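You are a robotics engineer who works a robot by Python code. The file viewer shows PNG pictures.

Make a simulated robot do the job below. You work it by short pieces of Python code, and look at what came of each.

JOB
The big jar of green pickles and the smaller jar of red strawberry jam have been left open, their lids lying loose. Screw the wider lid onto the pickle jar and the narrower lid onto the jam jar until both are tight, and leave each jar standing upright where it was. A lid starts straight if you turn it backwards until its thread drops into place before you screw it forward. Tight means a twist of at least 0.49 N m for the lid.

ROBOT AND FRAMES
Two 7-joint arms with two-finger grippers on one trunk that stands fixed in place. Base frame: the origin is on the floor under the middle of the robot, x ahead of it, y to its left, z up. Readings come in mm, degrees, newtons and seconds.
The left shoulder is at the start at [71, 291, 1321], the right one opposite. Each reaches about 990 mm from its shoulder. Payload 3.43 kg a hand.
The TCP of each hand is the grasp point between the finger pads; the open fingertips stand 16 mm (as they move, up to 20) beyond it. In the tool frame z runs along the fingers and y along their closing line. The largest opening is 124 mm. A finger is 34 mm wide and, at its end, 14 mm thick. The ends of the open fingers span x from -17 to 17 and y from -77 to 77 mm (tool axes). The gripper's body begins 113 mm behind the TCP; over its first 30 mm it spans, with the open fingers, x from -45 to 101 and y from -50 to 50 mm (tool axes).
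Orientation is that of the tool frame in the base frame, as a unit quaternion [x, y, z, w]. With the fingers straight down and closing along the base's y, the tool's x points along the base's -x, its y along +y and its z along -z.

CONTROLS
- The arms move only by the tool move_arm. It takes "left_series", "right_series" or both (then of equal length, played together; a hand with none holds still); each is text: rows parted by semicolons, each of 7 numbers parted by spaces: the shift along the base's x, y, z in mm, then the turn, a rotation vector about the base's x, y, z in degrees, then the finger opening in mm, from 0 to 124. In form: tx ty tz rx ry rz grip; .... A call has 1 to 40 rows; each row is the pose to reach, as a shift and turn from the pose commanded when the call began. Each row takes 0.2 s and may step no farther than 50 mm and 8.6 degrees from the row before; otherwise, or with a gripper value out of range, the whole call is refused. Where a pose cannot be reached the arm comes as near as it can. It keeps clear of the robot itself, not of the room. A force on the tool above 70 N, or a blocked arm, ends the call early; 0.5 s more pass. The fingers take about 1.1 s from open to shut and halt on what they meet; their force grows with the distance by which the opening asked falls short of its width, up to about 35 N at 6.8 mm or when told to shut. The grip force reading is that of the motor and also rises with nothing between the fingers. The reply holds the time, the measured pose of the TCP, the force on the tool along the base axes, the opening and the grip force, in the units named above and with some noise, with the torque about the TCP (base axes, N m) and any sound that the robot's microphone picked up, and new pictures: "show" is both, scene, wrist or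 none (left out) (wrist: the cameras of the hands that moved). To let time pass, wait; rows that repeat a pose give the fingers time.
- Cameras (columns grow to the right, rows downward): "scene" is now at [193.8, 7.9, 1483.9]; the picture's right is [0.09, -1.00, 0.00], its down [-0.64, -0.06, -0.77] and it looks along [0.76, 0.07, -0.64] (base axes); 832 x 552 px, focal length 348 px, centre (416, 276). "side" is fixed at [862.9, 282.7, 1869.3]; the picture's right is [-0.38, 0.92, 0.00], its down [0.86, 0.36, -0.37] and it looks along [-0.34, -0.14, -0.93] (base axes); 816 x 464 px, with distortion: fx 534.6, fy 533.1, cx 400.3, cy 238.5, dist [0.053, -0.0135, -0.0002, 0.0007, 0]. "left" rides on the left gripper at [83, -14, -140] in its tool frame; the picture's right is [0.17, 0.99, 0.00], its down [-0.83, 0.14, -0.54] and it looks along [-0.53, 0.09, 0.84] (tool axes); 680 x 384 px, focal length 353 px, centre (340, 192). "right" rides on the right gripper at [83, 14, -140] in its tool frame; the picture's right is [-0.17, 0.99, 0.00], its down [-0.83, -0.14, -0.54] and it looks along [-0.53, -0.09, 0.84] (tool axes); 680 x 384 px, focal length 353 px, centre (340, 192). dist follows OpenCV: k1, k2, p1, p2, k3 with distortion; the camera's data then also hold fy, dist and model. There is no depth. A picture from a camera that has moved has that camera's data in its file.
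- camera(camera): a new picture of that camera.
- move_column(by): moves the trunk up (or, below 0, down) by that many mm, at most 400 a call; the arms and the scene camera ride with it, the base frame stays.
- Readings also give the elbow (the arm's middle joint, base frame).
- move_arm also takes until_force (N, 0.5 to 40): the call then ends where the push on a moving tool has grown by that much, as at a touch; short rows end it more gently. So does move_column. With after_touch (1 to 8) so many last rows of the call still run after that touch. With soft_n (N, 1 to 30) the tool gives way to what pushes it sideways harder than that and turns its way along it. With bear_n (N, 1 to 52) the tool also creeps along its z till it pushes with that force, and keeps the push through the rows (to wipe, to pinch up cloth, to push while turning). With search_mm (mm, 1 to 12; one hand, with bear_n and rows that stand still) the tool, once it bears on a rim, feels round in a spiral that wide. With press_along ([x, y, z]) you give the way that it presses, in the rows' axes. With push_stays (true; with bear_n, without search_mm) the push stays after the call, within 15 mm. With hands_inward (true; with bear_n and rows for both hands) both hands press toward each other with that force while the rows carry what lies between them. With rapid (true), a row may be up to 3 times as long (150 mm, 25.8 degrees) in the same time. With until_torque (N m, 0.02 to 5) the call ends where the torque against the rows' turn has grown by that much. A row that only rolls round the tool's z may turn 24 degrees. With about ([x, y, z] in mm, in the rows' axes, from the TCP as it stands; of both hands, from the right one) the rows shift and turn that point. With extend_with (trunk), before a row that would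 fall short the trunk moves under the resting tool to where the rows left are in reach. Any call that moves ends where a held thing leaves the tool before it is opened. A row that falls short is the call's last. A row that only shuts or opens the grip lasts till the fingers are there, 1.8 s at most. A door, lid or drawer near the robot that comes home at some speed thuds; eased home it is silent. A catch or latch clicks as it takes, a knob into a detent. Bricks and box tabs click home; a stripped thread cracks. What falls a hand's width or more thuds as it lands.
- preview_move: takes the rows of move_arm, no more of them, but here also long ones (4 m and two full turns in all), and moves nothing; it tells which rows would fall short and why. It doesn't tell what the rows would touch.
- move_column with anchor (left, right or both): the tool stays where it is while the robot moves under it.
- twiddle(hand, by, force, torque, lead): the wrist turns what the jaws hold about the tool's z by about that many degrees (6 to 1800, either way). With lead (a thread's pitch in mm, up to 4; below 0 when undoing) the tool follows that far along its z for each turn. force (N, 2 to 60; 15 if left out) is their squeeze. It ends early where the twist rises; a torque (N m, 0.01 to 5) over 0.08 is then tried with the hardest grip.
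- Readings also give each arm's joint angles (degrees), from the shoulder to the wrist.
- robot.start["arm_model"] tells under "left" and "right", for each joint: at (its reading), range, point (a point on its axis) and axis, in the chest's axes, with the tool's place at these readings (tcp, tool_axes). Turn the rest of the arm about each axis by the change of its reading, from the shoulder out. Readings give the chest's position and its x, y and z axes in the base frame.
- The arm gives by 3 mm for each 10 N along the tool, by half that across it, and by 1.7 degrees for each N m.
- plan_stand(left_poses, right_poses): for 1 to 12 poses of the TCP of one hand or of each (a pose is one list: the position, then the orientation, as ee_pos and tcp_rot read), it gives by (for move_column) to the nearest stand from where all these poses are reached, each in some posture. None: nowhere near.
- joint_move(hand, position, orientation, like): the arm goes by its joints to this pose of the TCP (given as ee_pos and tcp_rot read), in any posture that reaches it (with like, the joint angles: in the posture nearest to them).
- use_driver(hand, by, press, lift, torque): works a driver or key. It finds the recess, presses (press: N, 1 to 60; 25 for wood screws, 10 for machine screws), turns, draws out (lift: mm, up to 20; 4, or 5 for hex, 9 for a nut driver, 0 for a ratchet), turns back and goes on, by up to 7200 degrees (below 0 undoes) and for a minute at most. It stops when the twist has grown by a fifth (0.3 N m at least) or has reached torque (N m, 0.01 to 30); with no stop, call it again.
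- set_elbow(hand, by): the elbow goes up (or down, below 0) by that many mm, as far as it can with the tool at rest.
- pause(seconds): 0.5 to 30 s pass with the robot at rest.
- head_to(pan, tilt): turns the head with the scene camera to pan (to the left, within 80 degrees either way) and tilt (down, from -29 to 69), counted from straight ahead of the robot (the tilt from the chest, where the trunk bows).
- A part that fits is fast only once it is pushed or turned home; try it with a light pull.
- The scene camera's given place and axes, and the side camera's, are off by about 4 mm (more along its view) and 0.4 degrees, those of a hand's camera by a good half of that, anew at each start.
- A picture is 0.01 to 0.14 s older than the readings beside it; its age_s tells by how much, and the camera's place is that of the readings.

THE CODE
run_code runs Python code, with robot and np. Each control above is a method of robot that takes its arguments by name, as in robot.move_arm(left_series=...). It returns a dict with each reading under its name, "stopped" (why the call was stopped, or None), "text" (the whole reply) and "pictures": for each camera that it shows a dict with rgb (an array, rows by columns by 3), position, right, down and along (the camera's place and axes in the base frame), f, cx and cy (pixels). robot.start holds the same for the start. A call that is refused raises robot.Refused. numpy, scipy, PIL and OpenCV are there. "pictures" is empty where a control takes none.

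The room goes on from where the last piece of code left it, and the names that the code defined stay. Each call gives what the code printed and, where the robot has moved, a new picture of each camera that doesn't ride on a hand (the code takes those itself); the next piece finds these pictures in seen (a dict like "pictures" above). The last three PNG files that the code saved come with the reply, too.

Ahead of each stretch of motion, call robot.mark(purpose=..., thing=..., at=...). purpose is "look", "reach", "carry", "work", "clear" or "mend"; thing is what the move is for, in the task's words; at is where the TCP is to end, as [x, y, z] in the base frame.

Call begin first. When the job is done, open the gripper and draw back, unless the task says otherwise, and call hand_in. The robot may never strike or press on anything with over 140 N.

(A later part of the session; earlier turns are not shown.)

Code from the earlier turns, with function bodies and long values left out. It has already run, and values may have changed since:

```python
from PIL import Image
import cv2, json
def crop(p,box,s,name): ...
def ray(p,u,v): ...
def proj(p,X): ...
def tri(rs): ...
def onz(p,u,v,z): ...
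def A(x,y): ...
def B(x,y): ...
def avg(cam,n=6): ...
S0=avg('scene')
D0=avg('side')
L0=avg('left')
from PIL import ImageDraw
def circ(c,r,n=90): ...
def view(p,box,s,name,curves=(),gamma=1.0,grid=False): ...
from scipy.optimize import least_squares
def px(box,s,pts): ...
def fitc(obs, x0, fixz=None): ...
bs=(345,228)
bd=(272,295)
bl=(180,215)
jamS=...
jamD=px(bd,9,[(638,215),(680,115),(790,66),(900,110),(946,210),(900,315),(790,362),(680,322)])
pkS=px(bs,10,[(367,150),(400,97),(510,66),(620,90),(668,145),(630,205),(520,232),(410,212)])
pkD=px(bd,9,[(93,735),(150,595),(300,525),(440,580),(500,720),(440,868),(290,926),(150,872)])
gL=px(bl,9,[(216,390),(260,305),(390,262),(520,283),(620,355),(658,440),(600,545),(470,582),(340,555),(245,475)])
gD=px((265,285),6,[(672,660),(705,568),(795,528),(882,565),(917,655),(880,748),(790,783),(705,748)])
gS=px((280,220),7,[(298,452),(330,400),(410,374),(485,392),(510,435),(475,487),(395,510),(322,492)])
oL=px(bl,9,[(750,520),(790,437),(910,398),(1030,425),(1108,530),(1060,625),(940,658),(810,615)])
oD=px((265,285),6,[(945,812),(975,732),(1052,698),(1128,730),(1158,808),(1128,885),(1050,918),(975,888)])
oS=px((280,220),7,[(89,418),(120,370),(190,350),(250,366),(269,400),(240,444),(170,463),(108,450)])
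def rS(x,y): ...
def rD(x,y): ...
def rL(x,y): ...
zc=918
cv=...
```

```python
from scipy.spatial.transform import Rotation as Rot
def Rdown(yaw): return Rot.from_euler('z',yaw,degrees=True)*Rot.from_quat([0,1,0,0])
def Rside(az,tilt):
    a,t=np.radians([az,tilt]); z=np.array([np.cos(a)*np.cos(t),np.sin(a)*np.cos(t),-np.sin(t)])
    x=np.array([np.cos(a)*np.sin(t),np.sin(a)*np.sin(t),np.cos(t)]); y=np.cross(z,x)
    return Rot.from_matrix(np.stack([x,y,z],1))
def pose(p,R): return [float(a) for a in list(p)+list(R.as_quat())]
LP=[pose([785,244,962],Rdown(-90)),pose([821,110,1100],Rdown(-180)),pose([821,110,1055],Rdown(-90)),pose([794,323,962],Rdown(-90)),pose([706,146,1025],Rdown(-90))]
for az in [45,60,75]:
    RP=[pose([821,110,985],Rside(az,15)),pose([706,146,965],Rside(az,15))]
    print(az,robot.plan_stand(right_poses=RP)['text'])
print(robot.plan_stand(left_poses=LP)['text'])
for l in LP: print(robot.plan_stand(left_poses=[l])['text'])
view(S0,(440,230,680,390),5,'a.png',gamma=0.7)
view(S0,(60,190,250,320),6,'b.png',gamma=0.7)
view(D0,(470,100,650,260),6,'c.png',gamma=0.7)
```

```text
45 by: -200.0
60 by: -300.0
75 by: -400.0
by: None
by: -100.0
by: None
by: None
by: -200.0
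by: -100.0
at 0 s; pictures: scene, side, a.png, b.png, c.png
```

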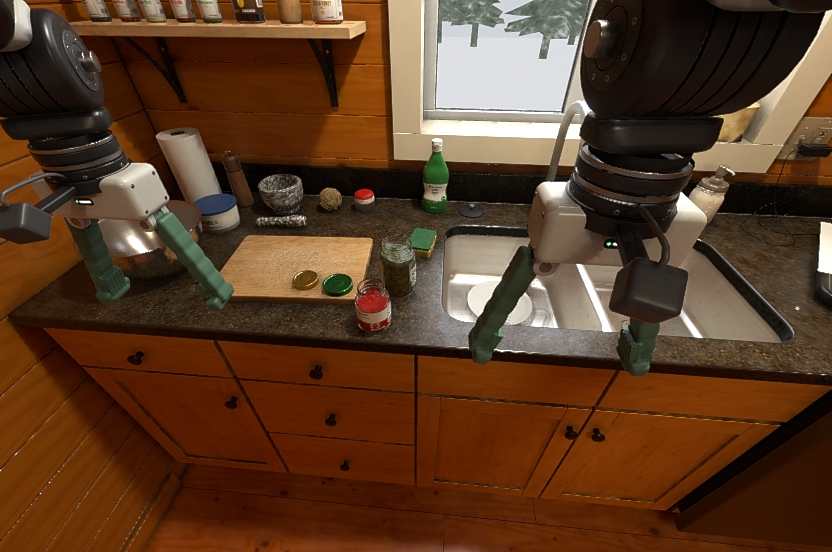

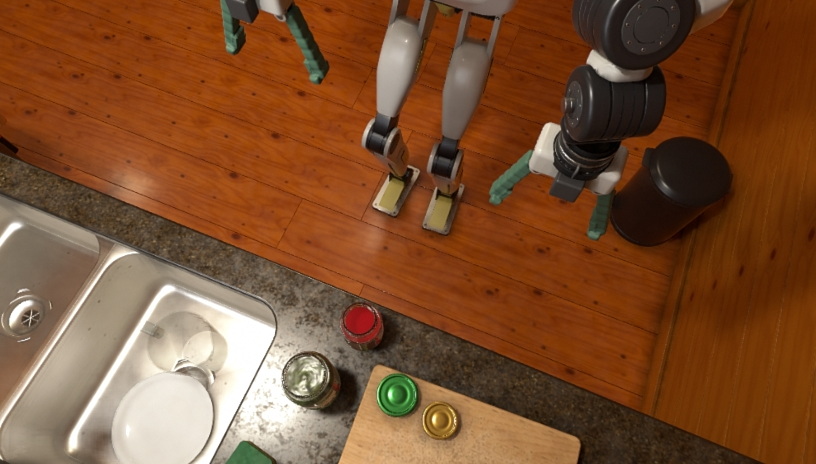

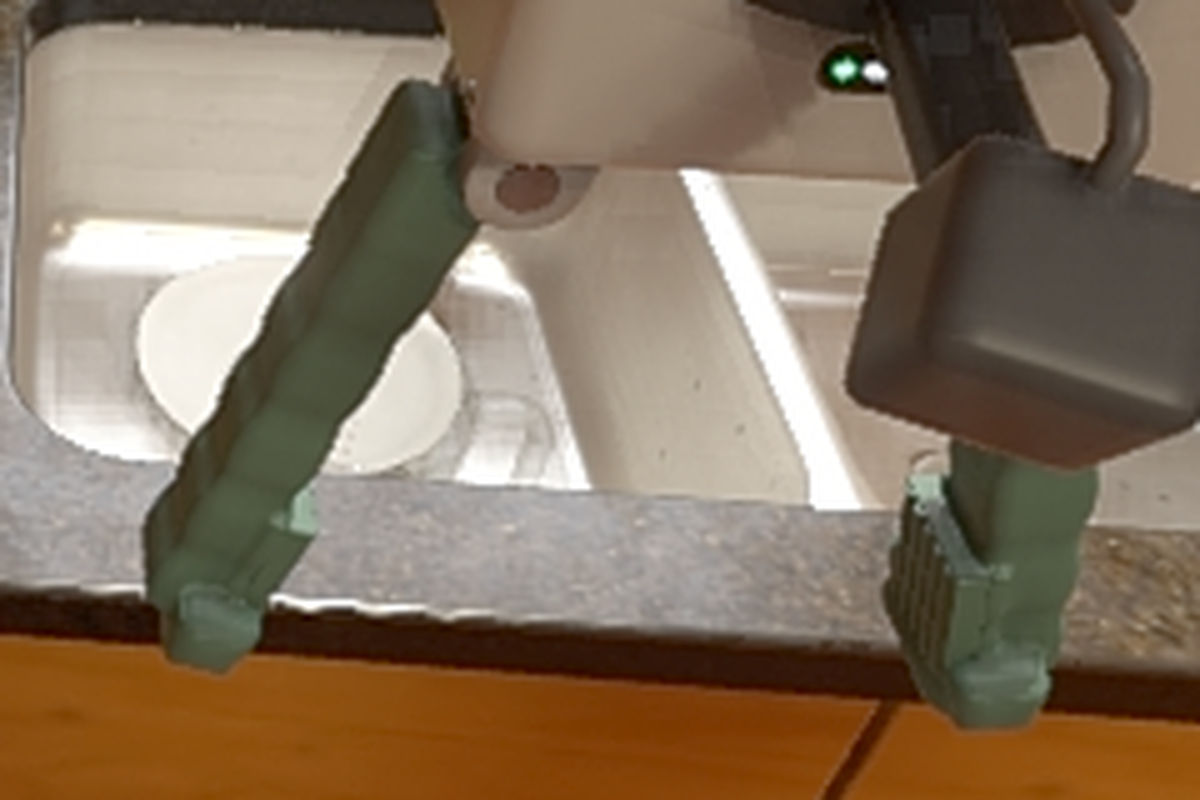

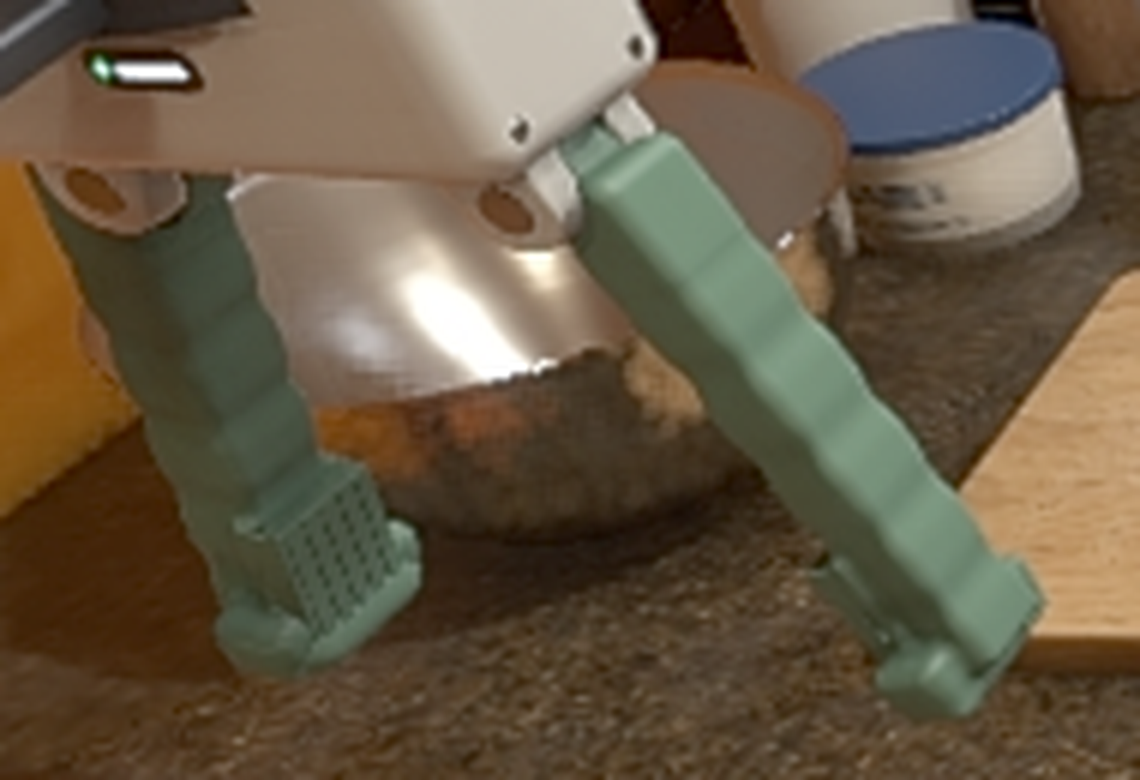

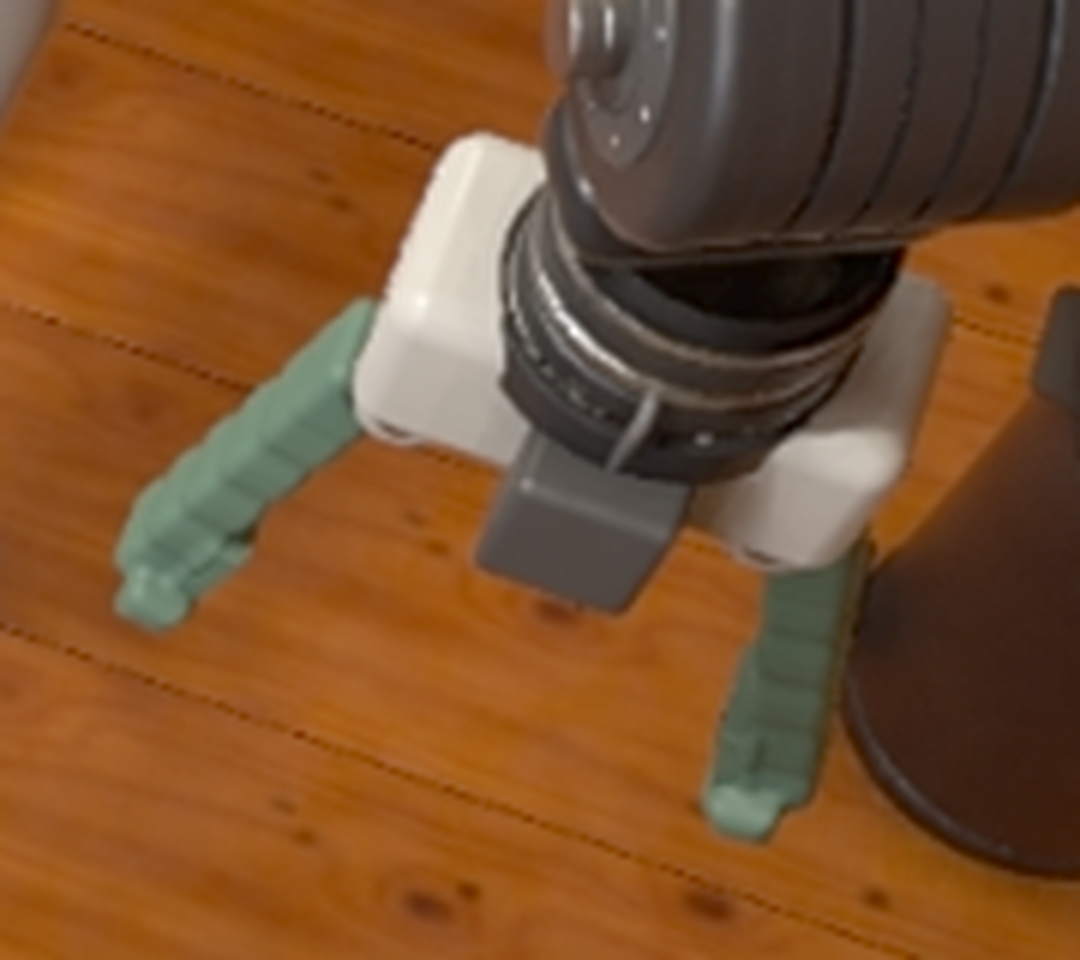

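```python
import time
def ps(**k):
    r=robot.plan_stand(**k); return r.get('by',r['text'])
t=time.time()
print(robot.plan_stand(left_poses=[LP[0]]))
for z in [1055,1085]:
  for y in [110,60]:
    print('L',z,y,[(x,ps(left_poses=[pose([x,y,z],Rdown(-90))])) for x in [740,760,780,790,800,810,821]])
print('R',[(x,ps(right_poses=[pose([x,110,1055],Rdown(90))])) for x in [700,740,760,780]])
print(time.time()-t)
```

```text
{'stopped': None, 'text': 'by: -100.0', 'by': -100.0, 'pictures': {}}
L 1055 110 [(740, 0.0), (760, None), (780, None), (790, None), (800, None), (810, None), (821, None)]
L 1055 60 [(740, None), (760, None), (780, None), (790, None), (800, None), (810, None), (821, None)]
L 1085 110 [(740, None), (760, None), (780, None), (790, None), (800, None), (810, None), (821, None)]
L 1085 60 [(740, None), (760, None), (780, None), (790, None), (800, None), (810, None), (821, None)]
R [(700, None), (740, None), (760, None), (780, None)]
3.690396308898926
at 0 s; pictures: scene, side
```

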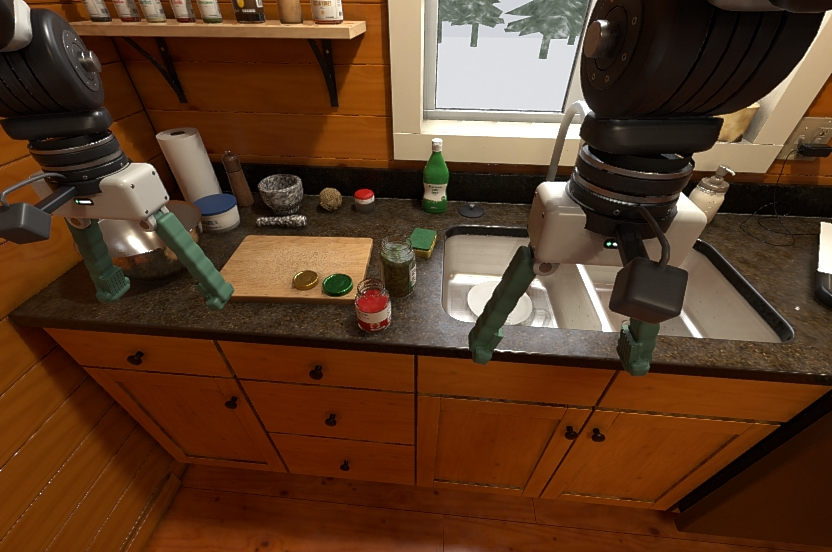

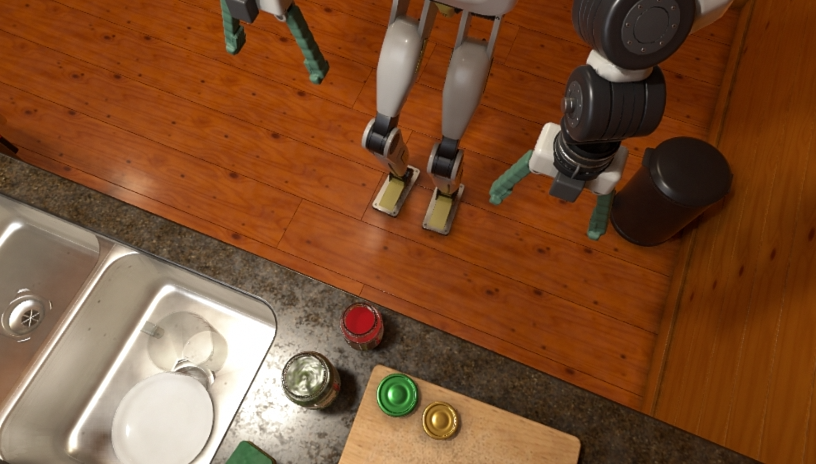

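```python
AM=robot.start['arm_model']
def chest(r): return np.array(r['chest position'],float), np.array(r['chest axes'],float).T
C0=chest(robot.start)
def fk(side,q,C,allp=False):
    m=AM[side]; R=np.eye(3); t=np.zeros(3); pts=[]
    for i in range(7):
        a=np.array(m['axis'][i]); a=a/np.linalg.norm(a); p=np.array(m['point'][i])
        pts.append(R@p+t)
        Ri=Rot.from_rotvec(a*np.radians(q[i]-m['at'][i])).as_matrix()
        t=R@(p-Ri@p)+t; R=R@Ri
    pos=C[0]+C[1]@(R@np.array(m['tcp'])+t); Rm=C[1]@R@np.array(m['tool_axes']).T
    if allp: return pos,Rm,[C[0]+C[1]@p for p in pts]
    return pos,Rm
def ik(side,p,R,C,q0,w=0.02):
    rg=np.array(AM[side]['range']); q0=np.clip(np.array(q0,float),rg[:,0]+.01,rg[:,1]-.01)
    def f(q):
        pos,Rm=fk(side,q,C)
        return np.r_[pos-p,300*Rot.from_matrix(Rm@R.as_matrix().T).as_rotvec(),w*(q-q0)]
    r=least_squares(f,q0,bounds=(rg[:,0],rg[:,1]),max_nfev=60)
    return r.x.round(0),np.linalg.norm(r.fun[:6]).round(1)
ql=robot.start['left_joint angles'];qr=robot.start['right_joint angles']
print(fk('left',ql,C0,True)); print(fk('right',qr,C0))
for p in [(740,110,1055),(705,50,1055),(705,50,1085),(706,146,1025),(785,244,962),(794,323,962),(821,110,1055)]:
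    print(p,ik('left',np.array(p),Rdown(-90),C0,ql))
gold=pose([794,323,962],Rdown(-90))
for p in [(705,50,1055),(705,50,1080),(695,55,1080),(706,146,1025),(706,146,1080),(785,244,962),(770,244,1020),(720,240,1080)]:
    print(p,ps(left_poses=[pose(p,Rdown(-90))]),ps(left_poses=[gold,pose(p,Rdown(-90))]))
for az in [30,45,55,60,70]:
    print(az,[(t,ps(right_poses=[pose([821,110,985],Rside(az,t))])) for t in [0,10,20,30]])
```

```text
(array([ 492.30382906,  354.23063252, 1184.54881525]), array([[-9.99976585e-01,  2.55444780e-04, -3.85611183e-04],
       [ 2.45314885e-04,  9.99999130e-01,  1.35537547e-03],
       [ 3.85954005e-04,  1.29806146e-03, -9.99975696e-01]]), [array([  70.172,  216.3  , 1320.334]), array([  70.172,  291.3  , 1320.334]), array([ 119.23405398,  365.33818625, 1394.06732314]), array([ 261.31341805,  521.68439191, 1564.17825312]), array([ 452.46484467,  333.44992298, 1496.1091479 ]), array([ 492.36808486,  353.92302126, 1429.57715935]), array([ 492.38034785,  353.99208975, 1374.56039063])])
(array([ 420.283099  , -104.68529584, 1214.18229431]), array([[-9.99938614e-01, -4.45023728e-04,  4.03498534e-04],
       [-3.44144549e-04,  9.99999825e-01,  7.69297401e-04],
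       [-4.03583433e-04,  7.21884517e-04, -9.99938243e-01]]))
(740, 110, 1055) (array([-60., 147.,  88.,  87., -71.,   2.,  55.]), np.float64(147.3))
(705, 50, 1055) (array([-60., 147.,  89.,  95., -69.,   2.,  63.]), np.float64(164.9))
(705, 50, 1085) (array([-57., 147.,  89.,  95., -70.,   4.,  64.]), np.float64(165.6))
(706, 146, 1025) (array([-62., 147.,  89.,  87., -75.,   1.,  55.]), np.float64(112.5))
(785, 244, 962) (array([-66., 147.,  85.,  71., -69.,  -0.,  38.]), np.float64(112.4))
(794, 323, 962) (array([-66., 147.,  85.,  61., -72.,   1.,  28.]), np.float64(93.3))
(821, 110, 1055) (array([-61., 147.,  88.,  81., -66.,   1.,  48.]), np.float64(188.0))
(705, 50, 1055) None None
(705, 50, 1080) None None
(695, 55, 1080) None None
(706, 146, 1025) -100.0 -200.0
(706, 146, 1080) -100.0 -100.0
(785, 244, 962) -100.0 -100.0
(770, 244, 1020) 0.0 None
(720, 240, 1080) -100.0 -100.0
30 [(0, -200.0), (10, -200.0), (20, -200.0), (30, -300.0)]
45 [(0, -300.0), (10, -200.0), (20, -300.0), (30, -300.0)]
55 [(0, -300.0), (10, -300.0), (20, -300.0), (30, -300.0)]
60 [(0, -300.0), (10, -300.0), (20, -400.0), (30, -300.0)]
70 [(0, -400.0), (10, -400.0), (20, -400.0), (30, -300.0)]
at 0 s; pictures: scene, side
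```

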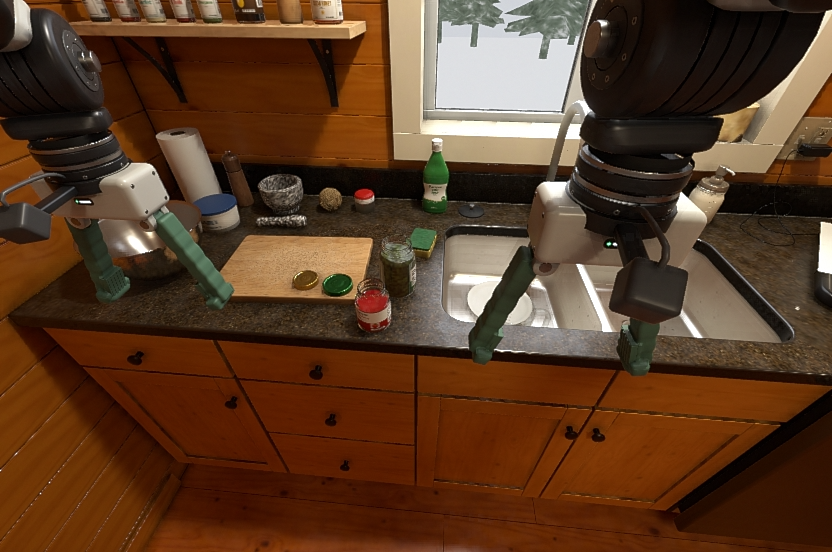

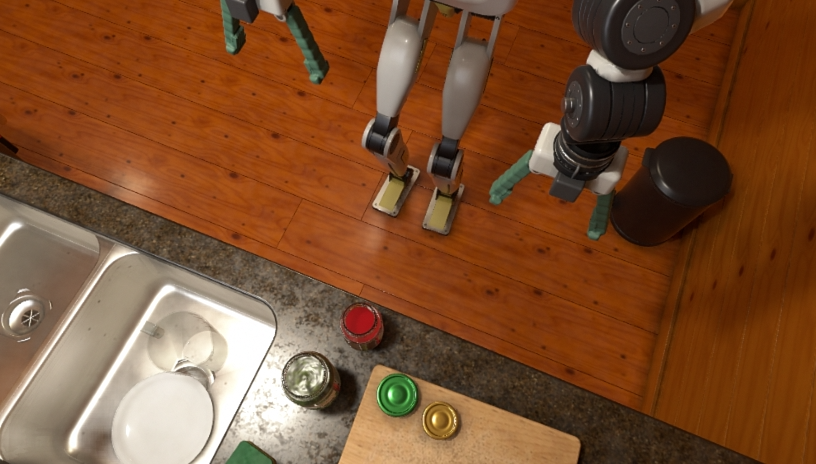

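```python
rng=np.random.default_rng(0)
def mkfk(side):
    m=AM[side]; ax=[np.array(a)/np.linalg.norm(a) for a in m['axis']]; pt=[np.array(p) for p in m['point']]
    Ks=[np.array([[0,-a[2],a[1]],[a[2],0,-a[0]],[-a[1],a[0],0]]) for a in ax]; K2=[K@K for K in Ks]
    at=np.array(m['at']); tcp=np.array(m['tcp']); U,_,Vt=np.linalg.svd(np.array(m['tool_axes']).T); TA=U@Vt
    def f(q,C):
        th=np.radians(np.array(q)-at); R=np.eye(3); t=np.zeros(3); ps_=[];as_=[]
        for i in range(7):
            ps_.append(R@pt[i]+t); as_.append(R@ax[i])
            Ri=np.eye(3)+np.sin(th[i])*Ks[i]+(1-np.cos(th[i]))*K2[i]
            t=R@(pt[i]-Ri@pt[i])+t; R=R@Ri
        return C[0]+C[1]@(R@tcp+t), C[1]@R@TA, C[0]+np.array(ps_)@C[1].T, np.array(as_)@C[1].T
    return f
FK={s:mkfk(s) for s in ['left','right']}
def ik(side,p,R,C,q0,marg=0,it=80):
    rg=np.array(AM[side]['range'])+np.array([marg,-marg]); q=np.clip(np.array(q0,float),rg[:,0],rg[:,1]); Rm=R.as_matrix()
    for k in range(it):
        pos,Rc,pts,axs=FK[side](q,C)
        e=np.r_[p-pos,300*cv2.Rodrigues(Rm@Rc.T)[0].ravel()]
        n=np.linalg.norm(e)
        if n<0.3: break
        J=np.vstack([np.cross(axs,pos-pts).T,300*axs.T])
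        act=np.ones(7,bool)
        for _ in range(3):
            Ja=J*act; dq=Ja.T@np.linalg.solve(Ja@Ja.T+(100+n*5)*np.eye(6),e)
            bad=((q<=rg[:,0]+1e-6)&(dq<0))|((q>=rg[:,1]-1e-6)&(dq>0))
            if not bad.any(): break
            act&=~bad
        dq=np.degrees(dq); dq*=min(1,20/(np.abs(dq).max()+1e-9))
        q=np.clip(q+dq,rg[:,0],rg[:,1])
    return q,n,pts[3]
def ikall(side,p,R,C,n=25,marg=0):
    rg=np.array(AM[side]['range']); out=[]
    for i in range(n):
        q,e,el=ik(side,np.array(p,float),R,C,rng.uniform(rg[:,0],rg[:,1]),marg)
        out.append((round(e,1),q.round(0).tolist(),el.round().tolist()))
    out.sort(); return out
for p in [(740,110,1055),(705,50,1055),(706,146,1025),(785,244,962),(794,323,962),(821,110,1055)]:
    print(p)
    for o in ikall('left',p,Rdown(-90),C0,40)[:4]: print('   ',o)
```

```text
(740, 110, 1055)
    (np.float64(0.0), [113.0, -21.0, 0.0, 2.0, 68.0, -89.0, -137.0], [430.0, 152.0, 1336.0])
    (np.float64(0.1), [103.0, -12.0, 16.0, 20.0, -68.0, -109.0, -15.0], [447.0, 222.0, 1271.0])
    (np.float64(0.7), [88.0, -14.0, -7.0, 51.0, 0.0, -115.0, -75.0], [417.0, 197.0, 1179.0])
    (np.float64(2.1), [129.0, -13.0, -147.0, 30.0, -64.0, 57.0, 51.0], [437.0, 185.0, 1378.0])
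(705, 50, 1055)
    (np.float64(0.0), [113.0, -14.0, -2.0, 2.0, -80.0, -88.0, 4.0], [444.0, 196.0, 1336.0])
    (np.float64(0.0), [132.0, -15.0, -138.0, 39.0, -66.0, 50.0, 58.0], [429.0, 172.0, 1400.0])
    (np.float64(0.1), [126.0, -19.0, -135.0, 23.0, -79.0, 49.0, 43.0], [424.0, 144.0, 1364.0])
    (np.float64(0.1), [126.0, -19.0, -135.0, 23.0, -79.0, 49.0, 43.0], [424.0, 144.0, 1364.0])
(706, 146, 1025)
    (np.float64(0.0), [123.0, 1.0, -108.0, 41.0, -84.0, 19.0, 39.0], [453.0, 269.0, 1363.0])
    (np.float64(0.1), [123.0, 1.0, -108.0, 41.0, -84.0, 19.0, 39.0], [453.0, 269.0, 1363.0])
    (np.float64(0.1), [123.0, 1.0, -108.0, 41.0, -84.0, 19.0, 39.0], [453.0, 269.0, 1363.0])
    (np.float64(1.9), [136.0, -23.0, 147.0, 56.0, 57.0, 42.0, 145.0], [418.0, 157.0, 1420.0])
(785, 244, 962)
    (np.float64(0.0), [90.0, -4.0, -3.0, 34.0, 7.0, -99.0, -92.0], [430.0, 264.0, 1184.0])
    (np.float64(0.0), [90.0, -3.0, -2.0, 35.0, 0.0, -99.0, -87.0], [430.0, 267.0, 1183.0])
    (np.float64(0.0), [91.0, -5.0, -5.0, 32.0, 17.0, -98.0, -101.0], [432.0, 258.0, 1190.0])
    (np.float64(0.0), [92.0, -2.0, 2.0, 31.0, -23.0, -98.0, -67.0], [435.0, 280.0, 1195.0])
(794, 323, 962)
    (np.float64(0.1), [102.0, 6.0, -1.0, 9.0, -30.0, -85.0, -66.0], [451.0, 329.0, 1266.0])
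    (np.float64(0.2), [98.0, -0.0, -0.0, 18.0, 27.0, -90.0, -117.0], [447.0, 289.0, 1237.0])
    (np.float64(0.2), [100.0, -1.0, 1.0, 13.0, 30.0, -88.0, -119.0], [450.0, 287.0, 1251.0])
    (np.float64(0.2), [100.0, 6.0, 1.0, 14.0, -29.0, -88.0, -66.0], [448.0, 329.0, 1249.0])
(821, 110, 1055)
    (np.float64(26.0), [100.0, -14.0, -3.0, 27.0, 3.0, -100.0, -79.0], [445.0, 200.0, 1318.0])
    (np.float64(28.3), [103.0, -14.0, -3.0, 22.0, 0.0, -99.0, -76.0], [445.0, 198.0, 1336.0])
    (np.float64(28.3), [103.0, -14.0, -3.0, 22.0, 0.0, -99.0, -76.0], [445.0, 198.0, 1336.0])
    (np.float64(28.3), [103.0, -14.0, -3.0, 22.0, 0.0, -99.0, -76.0], [445.0, 198.0, 1336.0])
at 0 s; pictures: none, as the robot has not moved
```

```python
for az,t in [(45,15),(60,15),(70,15)]:
    print(az,t)
    for o in ikall('right',[821,110,985],Rside(az,t),C0,30)[:4]: print('   ',o)
cur={'left':(np.array(robot.start['left_ee_pos']),Rdown(0)),'right':(np.array(robot.start['right_ee_pos']),Rdown(0))}
def row(side,p,R,g):
    p0,R0_=cur[side]; return ' '.join('%.2f'%a for a in list(np.array(p)-p0)+list((R*R0_.inv()).as_rotvec(degrees=True))+[g])
for p in [(821,110,1055),(785,244,962),(705,50,1055),(706,146,1025)]:
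    print(p,robot.preview_move(left_series=row('left',p,Rdown(-90),100))['text'])
print(robot.preview_move(right_series=row('right',(821,110,985),Rside(60,15),100))['text'])
```

```text
45 15
    (np.float64(0.0), [64.0, -20.0, 3.0, 52.0, -30.0, -26.0, 166.0], [322.0, -163.0, 1057.0])
    (np.float64(0.0), [72.0, -2.0, -42.0, 54.0, -18.0, -10.0, -152.0], [364.0, -259.0, 1072.0])
    (np.float64(0.0), [76.0, 3.0, -56.0, 55.0, -12.0, -8.0, -139.0], [381.0, -281.0, 1092.0])
    (np.float64(0.0), [84.0, 6.0, -75.0, 56.0, -4.0, -6.0, -121.0], [403.0, -299.0, 1125.0])
60 15
    (np.float64(0.0), [79.0, -18.0, 30.0, 26.0, -44.0, -34.0, 143.0], [385.0, -184.0, 1123.0])
    (np.float64(0.0), [84.0, -2.0, -48.0, 34.0, -32.0, 12.0, -151.0], [408.0, -256.0, 1137.0])
    (np.float64(0.0), [86.0, 1.0, -64.0, 38.0, -23.0, 16.0, -136.0], [414.0, -271.0, 1145.0])
    (np.float64(0.0), [90.0, 3.0, -81.0, 40.0, -10.0, 19.0, -120.0], [421.0, -282.0, 1160.0])
70 15
    (np.float64(1.6), [94.0, -9.0, -98.0, 10.0, -0.0, 47.0, -106.0], [417.0, -198.0, 1179.0])
    (np.float64(1.6), [94.0, -9.0, -98.0, 10.0, -0.0, 47.0, -106.0], [417.0, -198.0, 1179.0])
    (np.float64(1.6), [94.0, -9.0, -98.0, 10.0, -0.0, 47.0, -106.0], [417.0, -198.0, 1179.0])
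    (np.float64(1.6), [94.0, -9.0, -98.0, 10.0, -0.0, 47.0, -106.0], [417.0, -198.0, 1179.0])
(821, 110, 1055) left hand would fall short: row 1 (row 1: joint 2, 5 at its end (1 is at the shoulder); short by 313.0 mm and 65.0 degrees; no clear posture reaches the last pose from here; it does with the tool turned by [0.0, -30.0, 0.0] degrees about the base axes; with extend_with the robot looks for a place from which the rows are in reach)
(785, 244, 962) left hand would fall short: row 1 (row 1: joint 2, 5 at its end (1 is at the shoulder); short by 220.0 mm and 51.0 degrees; another posture of the arm reaches the last pose; with extend_with the robot looks for a place from which the rows are in reach)
(705, 50, 1055) left hand would fall short: row 1 (row 1: joint 2, 5 at its end (1 is at the shoulder); short by 275.0 mm and 62.0 degrees; the last pose is in reach with the trunk moved by 50.0 mm; with extend_with the robot looks for a place from which the rows are in reach)
(706, 146, 1025) left hand would fall short: row 1 (row 1: joint 2, 5 at its end (1 is at the shoulder); short by 205.0 mm and 54.0 degrees; another posture of the arm reaches the last pose; with extend_with the robot looks for a place from which the rows are in reach)
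every row is in reach
at 0 s; pictures: scene, side
```

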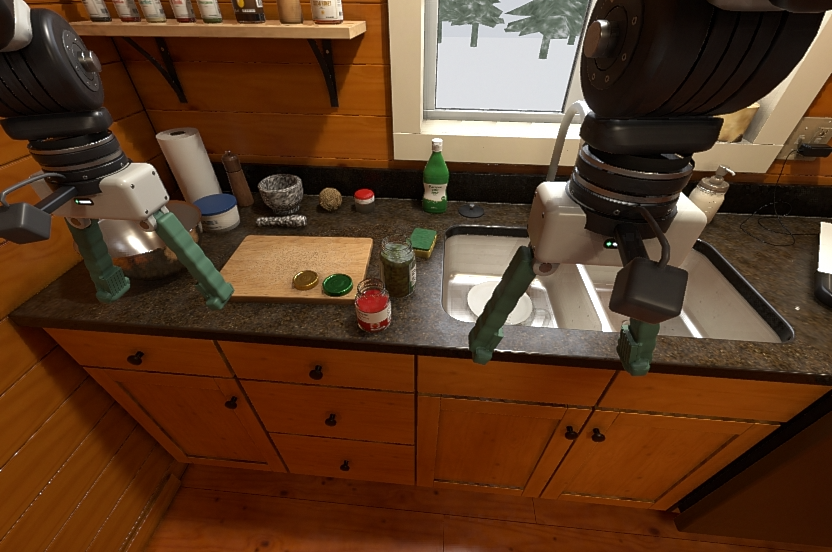

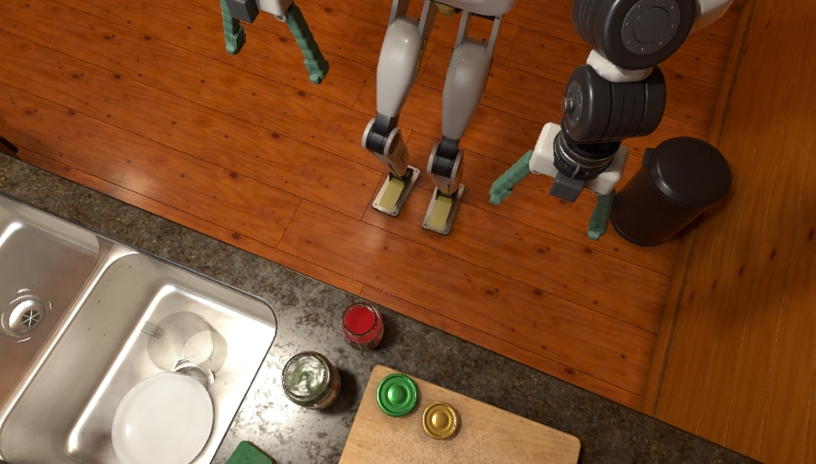

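```python
def margin(side,q):
    rg=np.array(AM[side]['range']); return np.minimum(q-rg[:,0],rg[:,1]-q)[:6].min()
def best(side,p,R,C,seeds,margs=(20,15,10,6,3,0)):
    for m in margs:
        res=[]
        for s in seeds:
            q,e,el=ik(side,np.array(p,float),R,C,s,m,it=60)
            if e<0.6: res.append(q.round().astype(int).tolist())
        if res: return m,res[:3]
    return None
seeds=[[90,-4,-3,34,7,-99,-92],[100,0,20,30,-55,-100,-30],[105,-15,-20,25,55,-95,-130],[125,0,-110,45,-75,25,40],[132,-10,-135,45,-60,50,58],[115,0,-50,30,-75,-40,20]]
for dz in [100,50,0,-50,-100]:
    C=(C0[0]+[0,0,dz],C0[1]); print('dz',dz)
    for p in [(785,244,962),(794,323,962),(706,146,1025),(706,146,1050),(700,55,1055),(700,55,1075),(700,250,1055)]:
        print('  ',p,best('left',p,Rdown(-90),C,seeds))
```

```text
dz 100
   (785, 244, 962) None
   (794, 323, 962) None
   (706, 146, 1025) (15, [[118, 0, -122, 43, -69, 25, 47], [121, -1, -132, 48, -60, 31, 55]])
   (706, 146, 1050) (15, [[121, 0, -123, 46, -69, 27, 49], [124, 0, -132, 50, -61, 33, 56]])
   (700, 55, 1055) (10, [[121, -13, -133, 37, -64, 38, 57], [123, -13, -137, 41, -59, 41, 62]])
   (700, 55, 1075) (10, [[122, -13, -129, 35, -69, 37, 53], [125, -13, -137, 42, -60, 42, 62]])
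   (700, 250, 1055) (15, [[123, 14, -122, 57, -68, 23, 45], [127, 13, -132, 60, -60, 29, 51]])
dz 50
   (785, 244, 962) (20, [[90, -3, -1, 27, -4, -91, -82], [92, -1, -1, 22, -19, -89, -69], [90, -3, -1, 27, -4, -91, -82]])
   (794, 323, 962) (10, [[97, 2, 1, 13, 2, -84, -95], [97, 3, 0, 12, -4, -83, -89], [97, 2, 1, 12, 4, -83, -96]])
   (706, 146, 1025) (15, [[124, 1, -125, 48, -69, 29, 50], [127, 0, -132, 52, -62, 34, 56]])
   (706, 146, 1050) (15, [[127, 1, -126, 50, -69, 32, 52], [130, 0, -132, 53, -63, 36, 56]])
   (700, 55, 1055) (10, [[124, -13, -127, 35, -73, 37, 50], [129, -12, -137, 44, -61, 44, 62]])
   (700, 55, 1075) (10, [[127, -13, -128, 36, -74, 39, 51], [131, -12, -137, 44, -62, 45, 62]])
   (700, 250, 1055) (15, [[129, 14, -125, 60, -69, 27, 46], [132, 13, -132, 62, -62, 32, 51]])
dz 0
   (785, 244, 962) (20, [[94, -1, 2, 25, -32, -95, -58], [96, 0, 2, 22, -36, -93, -54], [94, -1, 2, 25, -32, -95, -58]])
   (794, 323, 962) (20, [[94, 1, 0, 26, 11, -95, -102], [96, 4, 3, 22, -23, -93, -73], [96, 0, -1, 22, 22, -93, -112]])
   (706, 146, 1025) (15, [[130, 1, -128, 51, -68, 35, 53], [132, 0, -132, 54, -64, 38, 56]])
   (706, 146, 1050) (15, [[133, 0, -130, 52, -68, 38, 53], [134, 0, -132, 53, -66, 39, 55]])
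   (700, 55, 1055) (10, [[131, -13, -132, 39, -72, 44, 53], [133, -13, -137, 44, -63, 48, 61]])
   (700, 55, 1075) (10, [[134, -13, -136, 42, -67, 49, 58], [135, -13, -137, 43, -65, 50, 60]])
   (700, 250, 1055) (15, [[135, 13, -129, 61, -69, 33, 47], [137, 13, -132, 62, -66, 35, 50]])
dz -50
   (785, 244, 962) (15, [[98, -6, -9, 25, 41, -100, -122], [101, 0, 5, 18, -46, -96, -46], [101, -7, -7, 19, 45, -97, -126]])
   (794, 323, 962) (15, [[97, 1, -4, 27, 25, -100, -115], [102, 6, 4, 17, -37, -95, -60], [102, -1, -3, 17, 37, -95, -125]])
   (706, 146, 1025) (15, [[136, 0, -132, 53, -68, 41, 54], [136, 0, -132, 53, -68, 41, 54]])
   (706, 146, 1050) (10, [[137, -1, -130, 49, -73, 42, 49], [140, -1, -136, 54, -65, 46, 55]])
   (700, 55, 1055) (6, [[134, -16, -135, 33, -77, 51, 48], [138, -14, -139, 43, -65, 54, 59]])
   (700, 55, 1075) (6, [[136, -17, -138, 33, -76, 56, 48], [139, -15, -141, 42, -66, 57, 58]])
   (700, 250, 1055) (10, [[139, 12, -128, 59, -74, 37, 44], [142, 11, -136, 62, -66, 41, 49]])
dz -100
   (785, 244, 962) (10, [[103, -6, -12, 24, 45, -105, -126], [105, 0, 9, 18, -49, -102, -43], [105, -7, -11, 19, 48, -102, -129]])
   (794, 323, 962) (15, [[106, -1, -7, 17, 39, -100, -127], [106, 6, 7, 17, -40, -100, -57], [106, -1, -6, 17, 40, -100, -128]])
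   (706, 146, 1025) (10, [[140, -2, -133, 49, -73, 46, 49], [142, -2, -137, 52, -67, 49, 54]])
   (706, 146, 1050) (10, [[142, -4, -136, 48, -73, 51, 48], [143, -4, -137, 49, -71, 52, 50]])
   (700, 55, 1055) (3, [[140, -17, -144, 36, -71, 63, 52], [141, -17, -144, 37, -70, 63, 53]])
   (700, 55, 1075) None
   (700, 250, 1055) (10, [[145, 9, -134, 57, -74, 45, 43], [146, 9, -137, 59, -70, 47, 45]])
at 0 s; pictures: none, as the robot has not moved
```

```python
for z in [1450,1320,1220,1120,1020]:
    print(z,[(x,ps(left_poses=[pose([x,291,z],Rside(0,0)*Rot.from_euler('z',90,degrees=True))])) for x in [1000,1020,1040,1060,1080,1100,1130,1160]])
```

```text
1450 [(1000, 0.0), (1020, None), (1040, None), (1060, None), (1080, None), (1100, None), (1130, None), (1160, None)]
1320 [(1000, -100.0), (1020, -100.0), (1040, None), (1060, None), (1080, None), (1100, None), (1130, None), (1160, None)]
1220 [(1000, -200.0), (1020, -200.0), (1040, -200.0), (1060, None), (1080, None), (1100, None), (1130, None), (1160, None)]
1120 [(1000, -300.0), (1020, -300.0), (1040, -300.0), (1060, -400.0), (1080, -400.0), (1100, None), (1130, None), (1160, None)]
1020 [(1000, -400.0), (1020, -400.0), (1040, -400.0), (1060, -400.0), (1080, -400.0), (1100, -400.0), (1130, None), (1160, None)]
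at 0 s; pictures: scene, side
```

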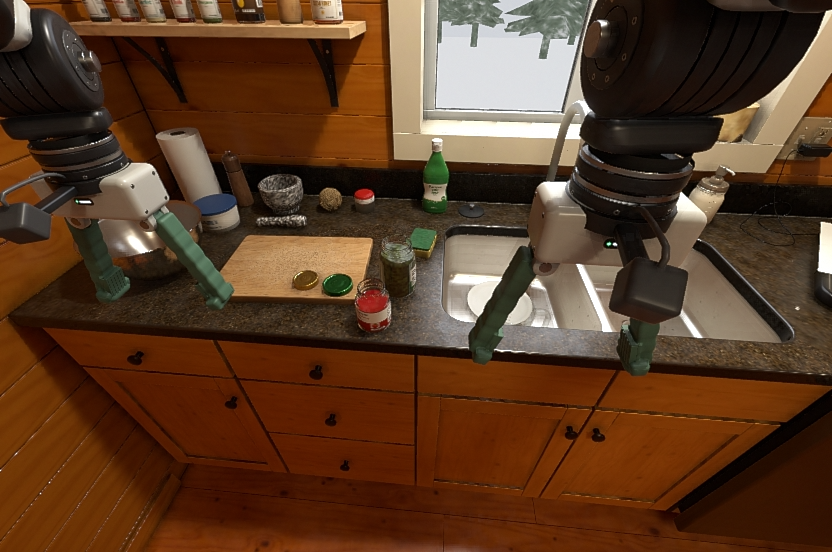

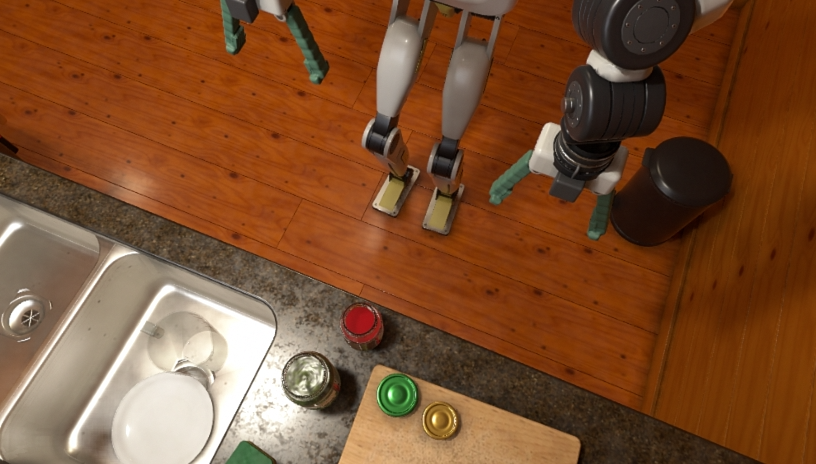

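```python
F1=[[90,-4,-3,34,7,-99,-92],[100,0,20,30,-55,-100,-30],[105,-15,-20,25,55,-95,-130]]
F2=[[125,0,-110,45,-75,25,40],[132,-10,-135,45,-60,50,58]]
def bestf(side,p,R,C,seeds,chk):
    for m in (20,15,12,9,6,3,0):
        for s in seeds:
            q,e,el=ik(side,np.array(p,float),R,C,s,m,it=80)
            if e<0.6 and chk(q): return m,q.round().astype(int).tolist()
    return None
def Cat(dz): return (C0[0]+[-0.2*dz,0,dz],C0[1])
for dz in [100,50,25,0,-100,-200]:
    C=Cat(dz); print('dz',dz)
    for p in [(785,244,962),(794,323,962),(706,146,1025),(706,146,1050),(705,50,1055),(705,50,1075),(745,55,1055),(745,55,1075),(700,250,1055)]:
        print('  ',p,bestf('left',p,Rdown(-90),C,F1,lambda q:q[5]<-50),bestf('left',p,Rdown(-90),C,F2,lambda q:q[5]>-50))
```

```text
dz 100
   (785, 244, 962) None None
   (794, 323, 962) None None
   (706, 146, 1025) (15, [87, -8, 6, 33, -64, -100, -22]) (15, [115, -7, -130, 28, -69, 34, 42])
   (706, 146, 1050) (12, [91, -8, 10, 29, -72, -103, -15]) (15, [119, -6, -130, 33, -69, 35, 44])
   (705, 50, 1055) (9, [97, -14, -4, 18, -57, -90, -19]) None
   (705, 50, 1075) (9, [100, -14, -3, 15, -61, -90, -15]) None
   (745, 55, 1055) None None
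   (745, 55, 1075) (6, [99, -17, -5, 16, -10, -90, -62]) None
   (700, 250, 1055) (0, [74, -2, -6, 64, 9, -113, -93]) (15, [122, 10, -126, 48, -68, 28, 41])
dz 50
   (785, 244, 962) None None
   (794, 323, 962) None None
   (706, 146, 1025) (0, [77, -9, -13, 61, 12, -113, -86]) (15, [123, -2, -127, 43, -69, 32, 48])
   (706, 146, 1050) None (15, [126, -2, -129, 45, -69, 35, 49])
   (705, 50, 1055) (9, [104, -14, -1, 12, -72, -92, -4]) (3, [121, -20, -143, 22, -69, 53, 50])
   (705, 50, 1075) (6, [99, -17, 13, 23, -70, -108, -8]) (3, [124, -20, -143, 23, -70, 54, 49])
   (745, 55, 1055) (6, [94, -17, -4, 31, -15, -101, -58]) None
   (745, 55, 1075) (6, [96, -17, -1, 31, -21, -103, -53]) None
   (700, 250, 1055) None (15, [129, 12, -128, 56, -68, 30, 45])
dz 25
   (785, 244, 962) (20, [92, -3, -1, 27, -5, -93, -82]) None
   (794, 323, 962) (12, [98, 2, 1, 14, 2, -87, -94]) None
   (706, 146, 1025) None (15, [127, 0, -127, 48, -69, 33, 51])
   (706, 146, 1050) None (15, [130, -1, -129, 49, -68, 36, 51])
   (705, 50, 1055) (6, [101, -17, 15, 20, -75, -109, -3]) (6, [127, -17, -138, 31, -69, 49, 52])
   (705, 50, 1075) (6, [104, -16, 16, 15, -77, -109, 0]) (6, [129, -17, -139, 32, -69, 51, 53])
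   (745, 55, 1055) (6, [96, -17, 1, 32, -28, -104, -47]) None
   (745, 55, 1075) (6, [104, -15, 4, 18, -45, -100, -31]) None
   (700, 250, 1055) None (15, [132, 13, -128, 59, -69, 31, 46])
dz 0
   (785, 244, 962) (20, [94, -1, 2, 25, -32, -95, -58]) None
   (794, 323, 962) (20, [94, 1, 0, 26, 11, -95, -102]) None
   (706, 146, 1025) None (15, [130, 1, -128, 51, -68, 35, 53])
   (706, 146, 1050) None (15, [133, 0, -130, 52, -68, 38, 53])
   (705, 50, 1055) (3, [105, -17, 19, 14, -81, -112, 3]) (6, [128, -17, -134, 29, -75, 48, 48])
   (705, 50, 1075) (0, [107, -17, 23, 12, -82, -115, 4]) (6, [131, -17, -137, 31, -74, 51, 49])
   (745, 55, 1055) (6, [103, -16, 6, 20, -49, -103, -28]) None
   (745, 55, 1075) (6, [103, -17, 9, 25, -46, -107, -31]) None
   (700, 250, 1055) None (15, [135, 13, -129, 61, -69, 33, 47])
dz -100
   (785, 244, 962) (9, [106, -8, -16, 16, 67, -106, -146]) None
   (794, 323, 962) (12, [106, -2, -12, 16, 61, -103, -146]) None
   (706, 146, 1025) None (15, [143, 2, -131, 60, -69, 43, 56])
   (706, 146, 1050) None (12, [144, 1, -131, 57, -72, 45, 53])
   (705, 50, 1055) None (9, [142, -14, -136, 43, -72, 56, 55])
   (705, 50, 1075) None (6, [142, -17, -139, 37, -77, 60, 49])
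   (745, 55, 1055) (3, [116, -16, 20, 9, -65, -112, -11]) None
   (745, 55, 1075) (3, [119, -15, 20, 7, -62, -112, -13]) None
   (700, 250, 1055) None (12, [147, 13, -132, 66, -72, 42, 48])
dz -200
   (785, 244, 962) None None
   (794, 323, 962) (0, [118, 8, 23, 5, -73, -115, -26]) None
   (706, 146, 1025) None (12, [153, 0, -135, 60, -72, 54, 54])
   (706, 146, 1050) None (9, [155, -3, -138, 56, -75, 59, 49])
   (705, 50, 1055) None (0, [152, -18, -147, 41, -74, 73, 51])
   (705, 50, 1075) None None
   (745, 55, 1055) None None
   (745, 55, 1075) None None
   (700, 250, 1055) None (6, [157, 9, -137, 63, -78, 53, 41])
at 0 s; pictures: none, as the robot has not moved
```

```python
print('wall',[onz(D0,u,v,0).round() for u,v in [(745,30),(715,150),(660,400)]], 'counter left end',onz(S0,8,318,920).round())
for tgt,R in [((785,244,1120),Rdown(-90)),((770,270,1130),Rdown(-90))]:
    m=bestf('left',tgt,R,C0,F1,lambda q:q[5]<-50); print(tgt,m)
    if m:
        q1=np.array(m[1],float)
        for s in np.linspace(0,1,11):
            pos,Rm,pts,_=FK['left']((1-s)*np.array(ql)+s*q1,C0); print('  ',pos.round(),Rm[:,2].round(2),pts[3].round())
for p in [(785,244,1120),(745,55,1055),(755,50,1055),(755,50,1080),(760,60,1055),(735,45,1055),(770,70,1055),(770,70,1080)]:
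    print(p,bestf('left',p,Rdown(-90),C0,F1,lambda q:q[5]<-50),robot.preview_move(left_series=row('left',p,Rdown(-90),100))['text'].split('degrees;')[1][:110])
```

```text
wall [array([-1287.,  1003.,     0.]), array([-644., 1004.,    0.]), array([ 384., 1014.,    0.])] counter left end [641. 953. 920.]
(785, 244, 1120) (9, [111, -7, -12, 15, 48, -106, -129])
   [ 492.  354. 1185.] [-0.  0. -1.] [ 261.  522. 1564.]
   [ 618.  439. 1296.] [ 0.53 -0.16 -0.83] [ 182.  594. 1532.]
   [ 673.  593. 1420.] [ 0.9  -0.06 -0.44] [ 123.  645. 1465.]
   [ 653.  784. 1481.] [ 0.97  0.23 -0.08] [  97.  673. 1375.]
   [ 603.  950. 1434.] [0.82 0.57 0.04] [ 111.  673. 1282.]
   [ 582. 1034. 1296.] [ 0.6   0.8  -0.11] [ 162.  648. 1203.]
   [ 618. 1005. 1133.] [ 0.42  0.8  -0.42] [ 239.  597. 1156.]
   [ 696.  871. 1017.] [ 0.31  0.63 -0.71] [ 324.  525. 1148.]
   [772. 671. 984.] [ 0.22  0.37 -0.9 ] [ 399.  437. 1180.]
   [ 807.  450. 1028.] [ 0.11  0.14 -0.98] [ 446.  339. 1244.]
   [ 784.  243. 1118.] [-0.01 -0.01 -1.  ] [ 453.  238. 1323.]
(770, 270, 1130) (6, [114, -6, -17, 11, 63, -109, -145])
   [ 492.  354. 1185.] [-0.  0. -1.] [ 261.  522. 1564.]
   [ 624.  439. 1301.] [ 0.55 -0.16 -0.82] [ 182.  594. 1533.]
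   [ 679.  599. 1436.] [ 0.92 -0.06 -0.39] [ 122.  645. 1466.]
   [ 652.  798. 1503.] [ 0.96  0.26 -0.01] [  96.  672. 1377.]
   [ 590.  973. 1454.] [0.77 0.63 0.11] [ 112.  673. 1284.]
   [ 559. 1059. 1309.] [ 0.51  0.86 -0.07] [ 164.  648. 1207.]
   [ 590. 1027. 1141.] [ 0.32  0.86 -0.41] [ 243.  599. 1163.]
   [ 666.  891. 1024.] [ 0.21  0.67 -0.71] [ 329.  528. 1158.]
   [743. 691. 995.] [ 0.13  0.4  -0.9 ] [ 403.  440. 1195.]
   [ 784.  474. 1044.] [ 0.06  0.17 -0.98] [ 448.  343. 1261.]
   [ 773.  269. 1137.] [ 0.01 -0.   -1.  ] [ 452.  242. 1342.]
(785, 244, 1120) (9, [111, -7, -12, 15, 48, -106, -129])  another posture of the arm reaches the last pose; with extend_with the robot looks for a place from which the
(745, 55, 1055) (6, [103, -16, 6, 20, -49, -103, -28])  another posture of the arm reaches the last pose; with extend_with the robot looks for a place from which the
(755, 50, 1055) (6, [106, -16, 2, 14, -39, -97, -36])  another posture of the arm reaches the last pose; with extend_with the robot looks for a place from which the
(755, 50, 1080) (6, [104, -17, 5, 22, -34, -104, -40])  another posture of the arm reaches the last pose; with extend_with the robot looks for a place from which the
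(760, 60, 1055) (6, [99, -17, 0, 30, -19, -105, -56])  another posture of the arm reaches the last pose; with extend_with the robot looks for a place from which the
(735, 45, 1055) (6, [102, -17, 9, 22, -54, -105, -23])  another posture of the arm reaches the last pose; with extend_with the robot looks for a place from which the
(770, 70, 1055) (6, [100, -17, -5, 27, 1, -103, -73])  another posture of the arm reaches the last pose; with extend_with the robot looks for a place from which the
(770, 70, 1080) (6, [102, -17, -3, 27, -2, -105, -71])  another posture of the arm reaches the last pose; with extend_with the robot looks for a place from which the
at 0 s; pictures: scene, side
```

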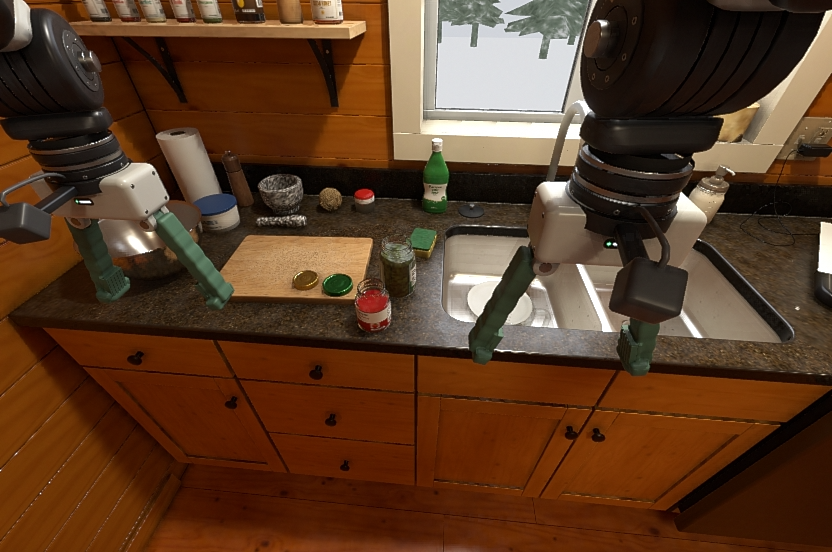

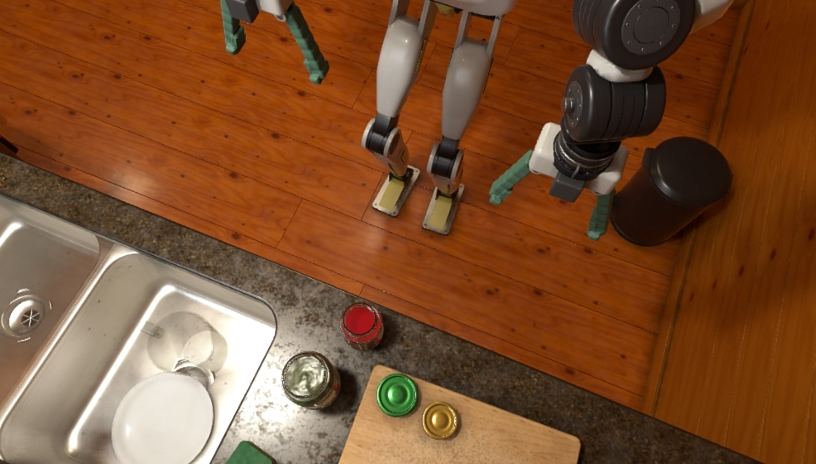

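```python
def show(r,sides=('left','right')):
    print('t',r.get('time_s'),'stopped',r['stopped'])
    for s in sides:
        if s+'_ee_pos' in r:
            print(' ',s,r[s+'_ee_pos'],r[s+'_tcp_rot'],'F',r[s+'_force'],'T',r[s+'_ft_torque'],'w',r[s+'_gripper_width'],'g',r[s+'_grasp_force'],'q',r[s+'_joint angles'])
q,e,el=ik('left',np.array([785,244,1100.]),Rdown(-90),C0,[98,-3,0,28,0,-106,-87],6); print(q.round(),e,el)
robot.mark(purpose="reach",thing="wider green lid",at=[785,244,962])
try:
    r=robot.joint_move(hand='left',position=[785,244,1100],orientation=[float(a) for a in Rdown(-90).as_quat()],like=[float(a) for a in q])
    print(r['text'])
except robot.Refused as ex: print('refused',ex)
```

```text
[ 105.   -6.  -14.   24.   44. -109. -125.] 0.13575566836246222 [ 452.03440484  246.33446982 1285.30766431]
time_s: 11.8
left_ee_pos: [785.0, 244.3, 1101.4]
left_tcp_rot: [0.706, 0.708, 0.0, 0.003]
left_force: [0.4, 0.0, 0.1]
left_ft_torque: [-0.01, -0.01, 0.02]
left_gripper_width: 124.1
left_grasp_force: 0.0
left_joint angles: [106.9, -6.2, -14.0, 20.7, 48.3, -107.6, -128.6]
left_elbow: [454.1, 242.5, 1295.8]
right_ee_pos: [422.1, -104.7, 1214.2]
right_tcp_rot: [0.001, 1.0, 0.0, 0.0]
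right_force: [0.0, 0.2, -0.4]
right_ft_torque: [0.02, -0.01, -0.01]
right_gripper_width: 123.9
right_grasp_force: 0.0
right_joint angles: [150.1, 19.5, -91.2, 117.2, -83.6, 33.9, -170.7]
right_elbow: [376.8, -386.8, 1535.1]
trunk travel left (down, up): [-475.0, 116.0]
chest position: [52.1, 0.4, 1329.1]
chest axes: [[0.9038, 0.0, -0.428], [0.0, 1.0, -0.0001], [0.428, 0.0001, 0.9038]]
head pan, tilt: [5.2, 39.8]
at 12 s; pictures: scene, side
```

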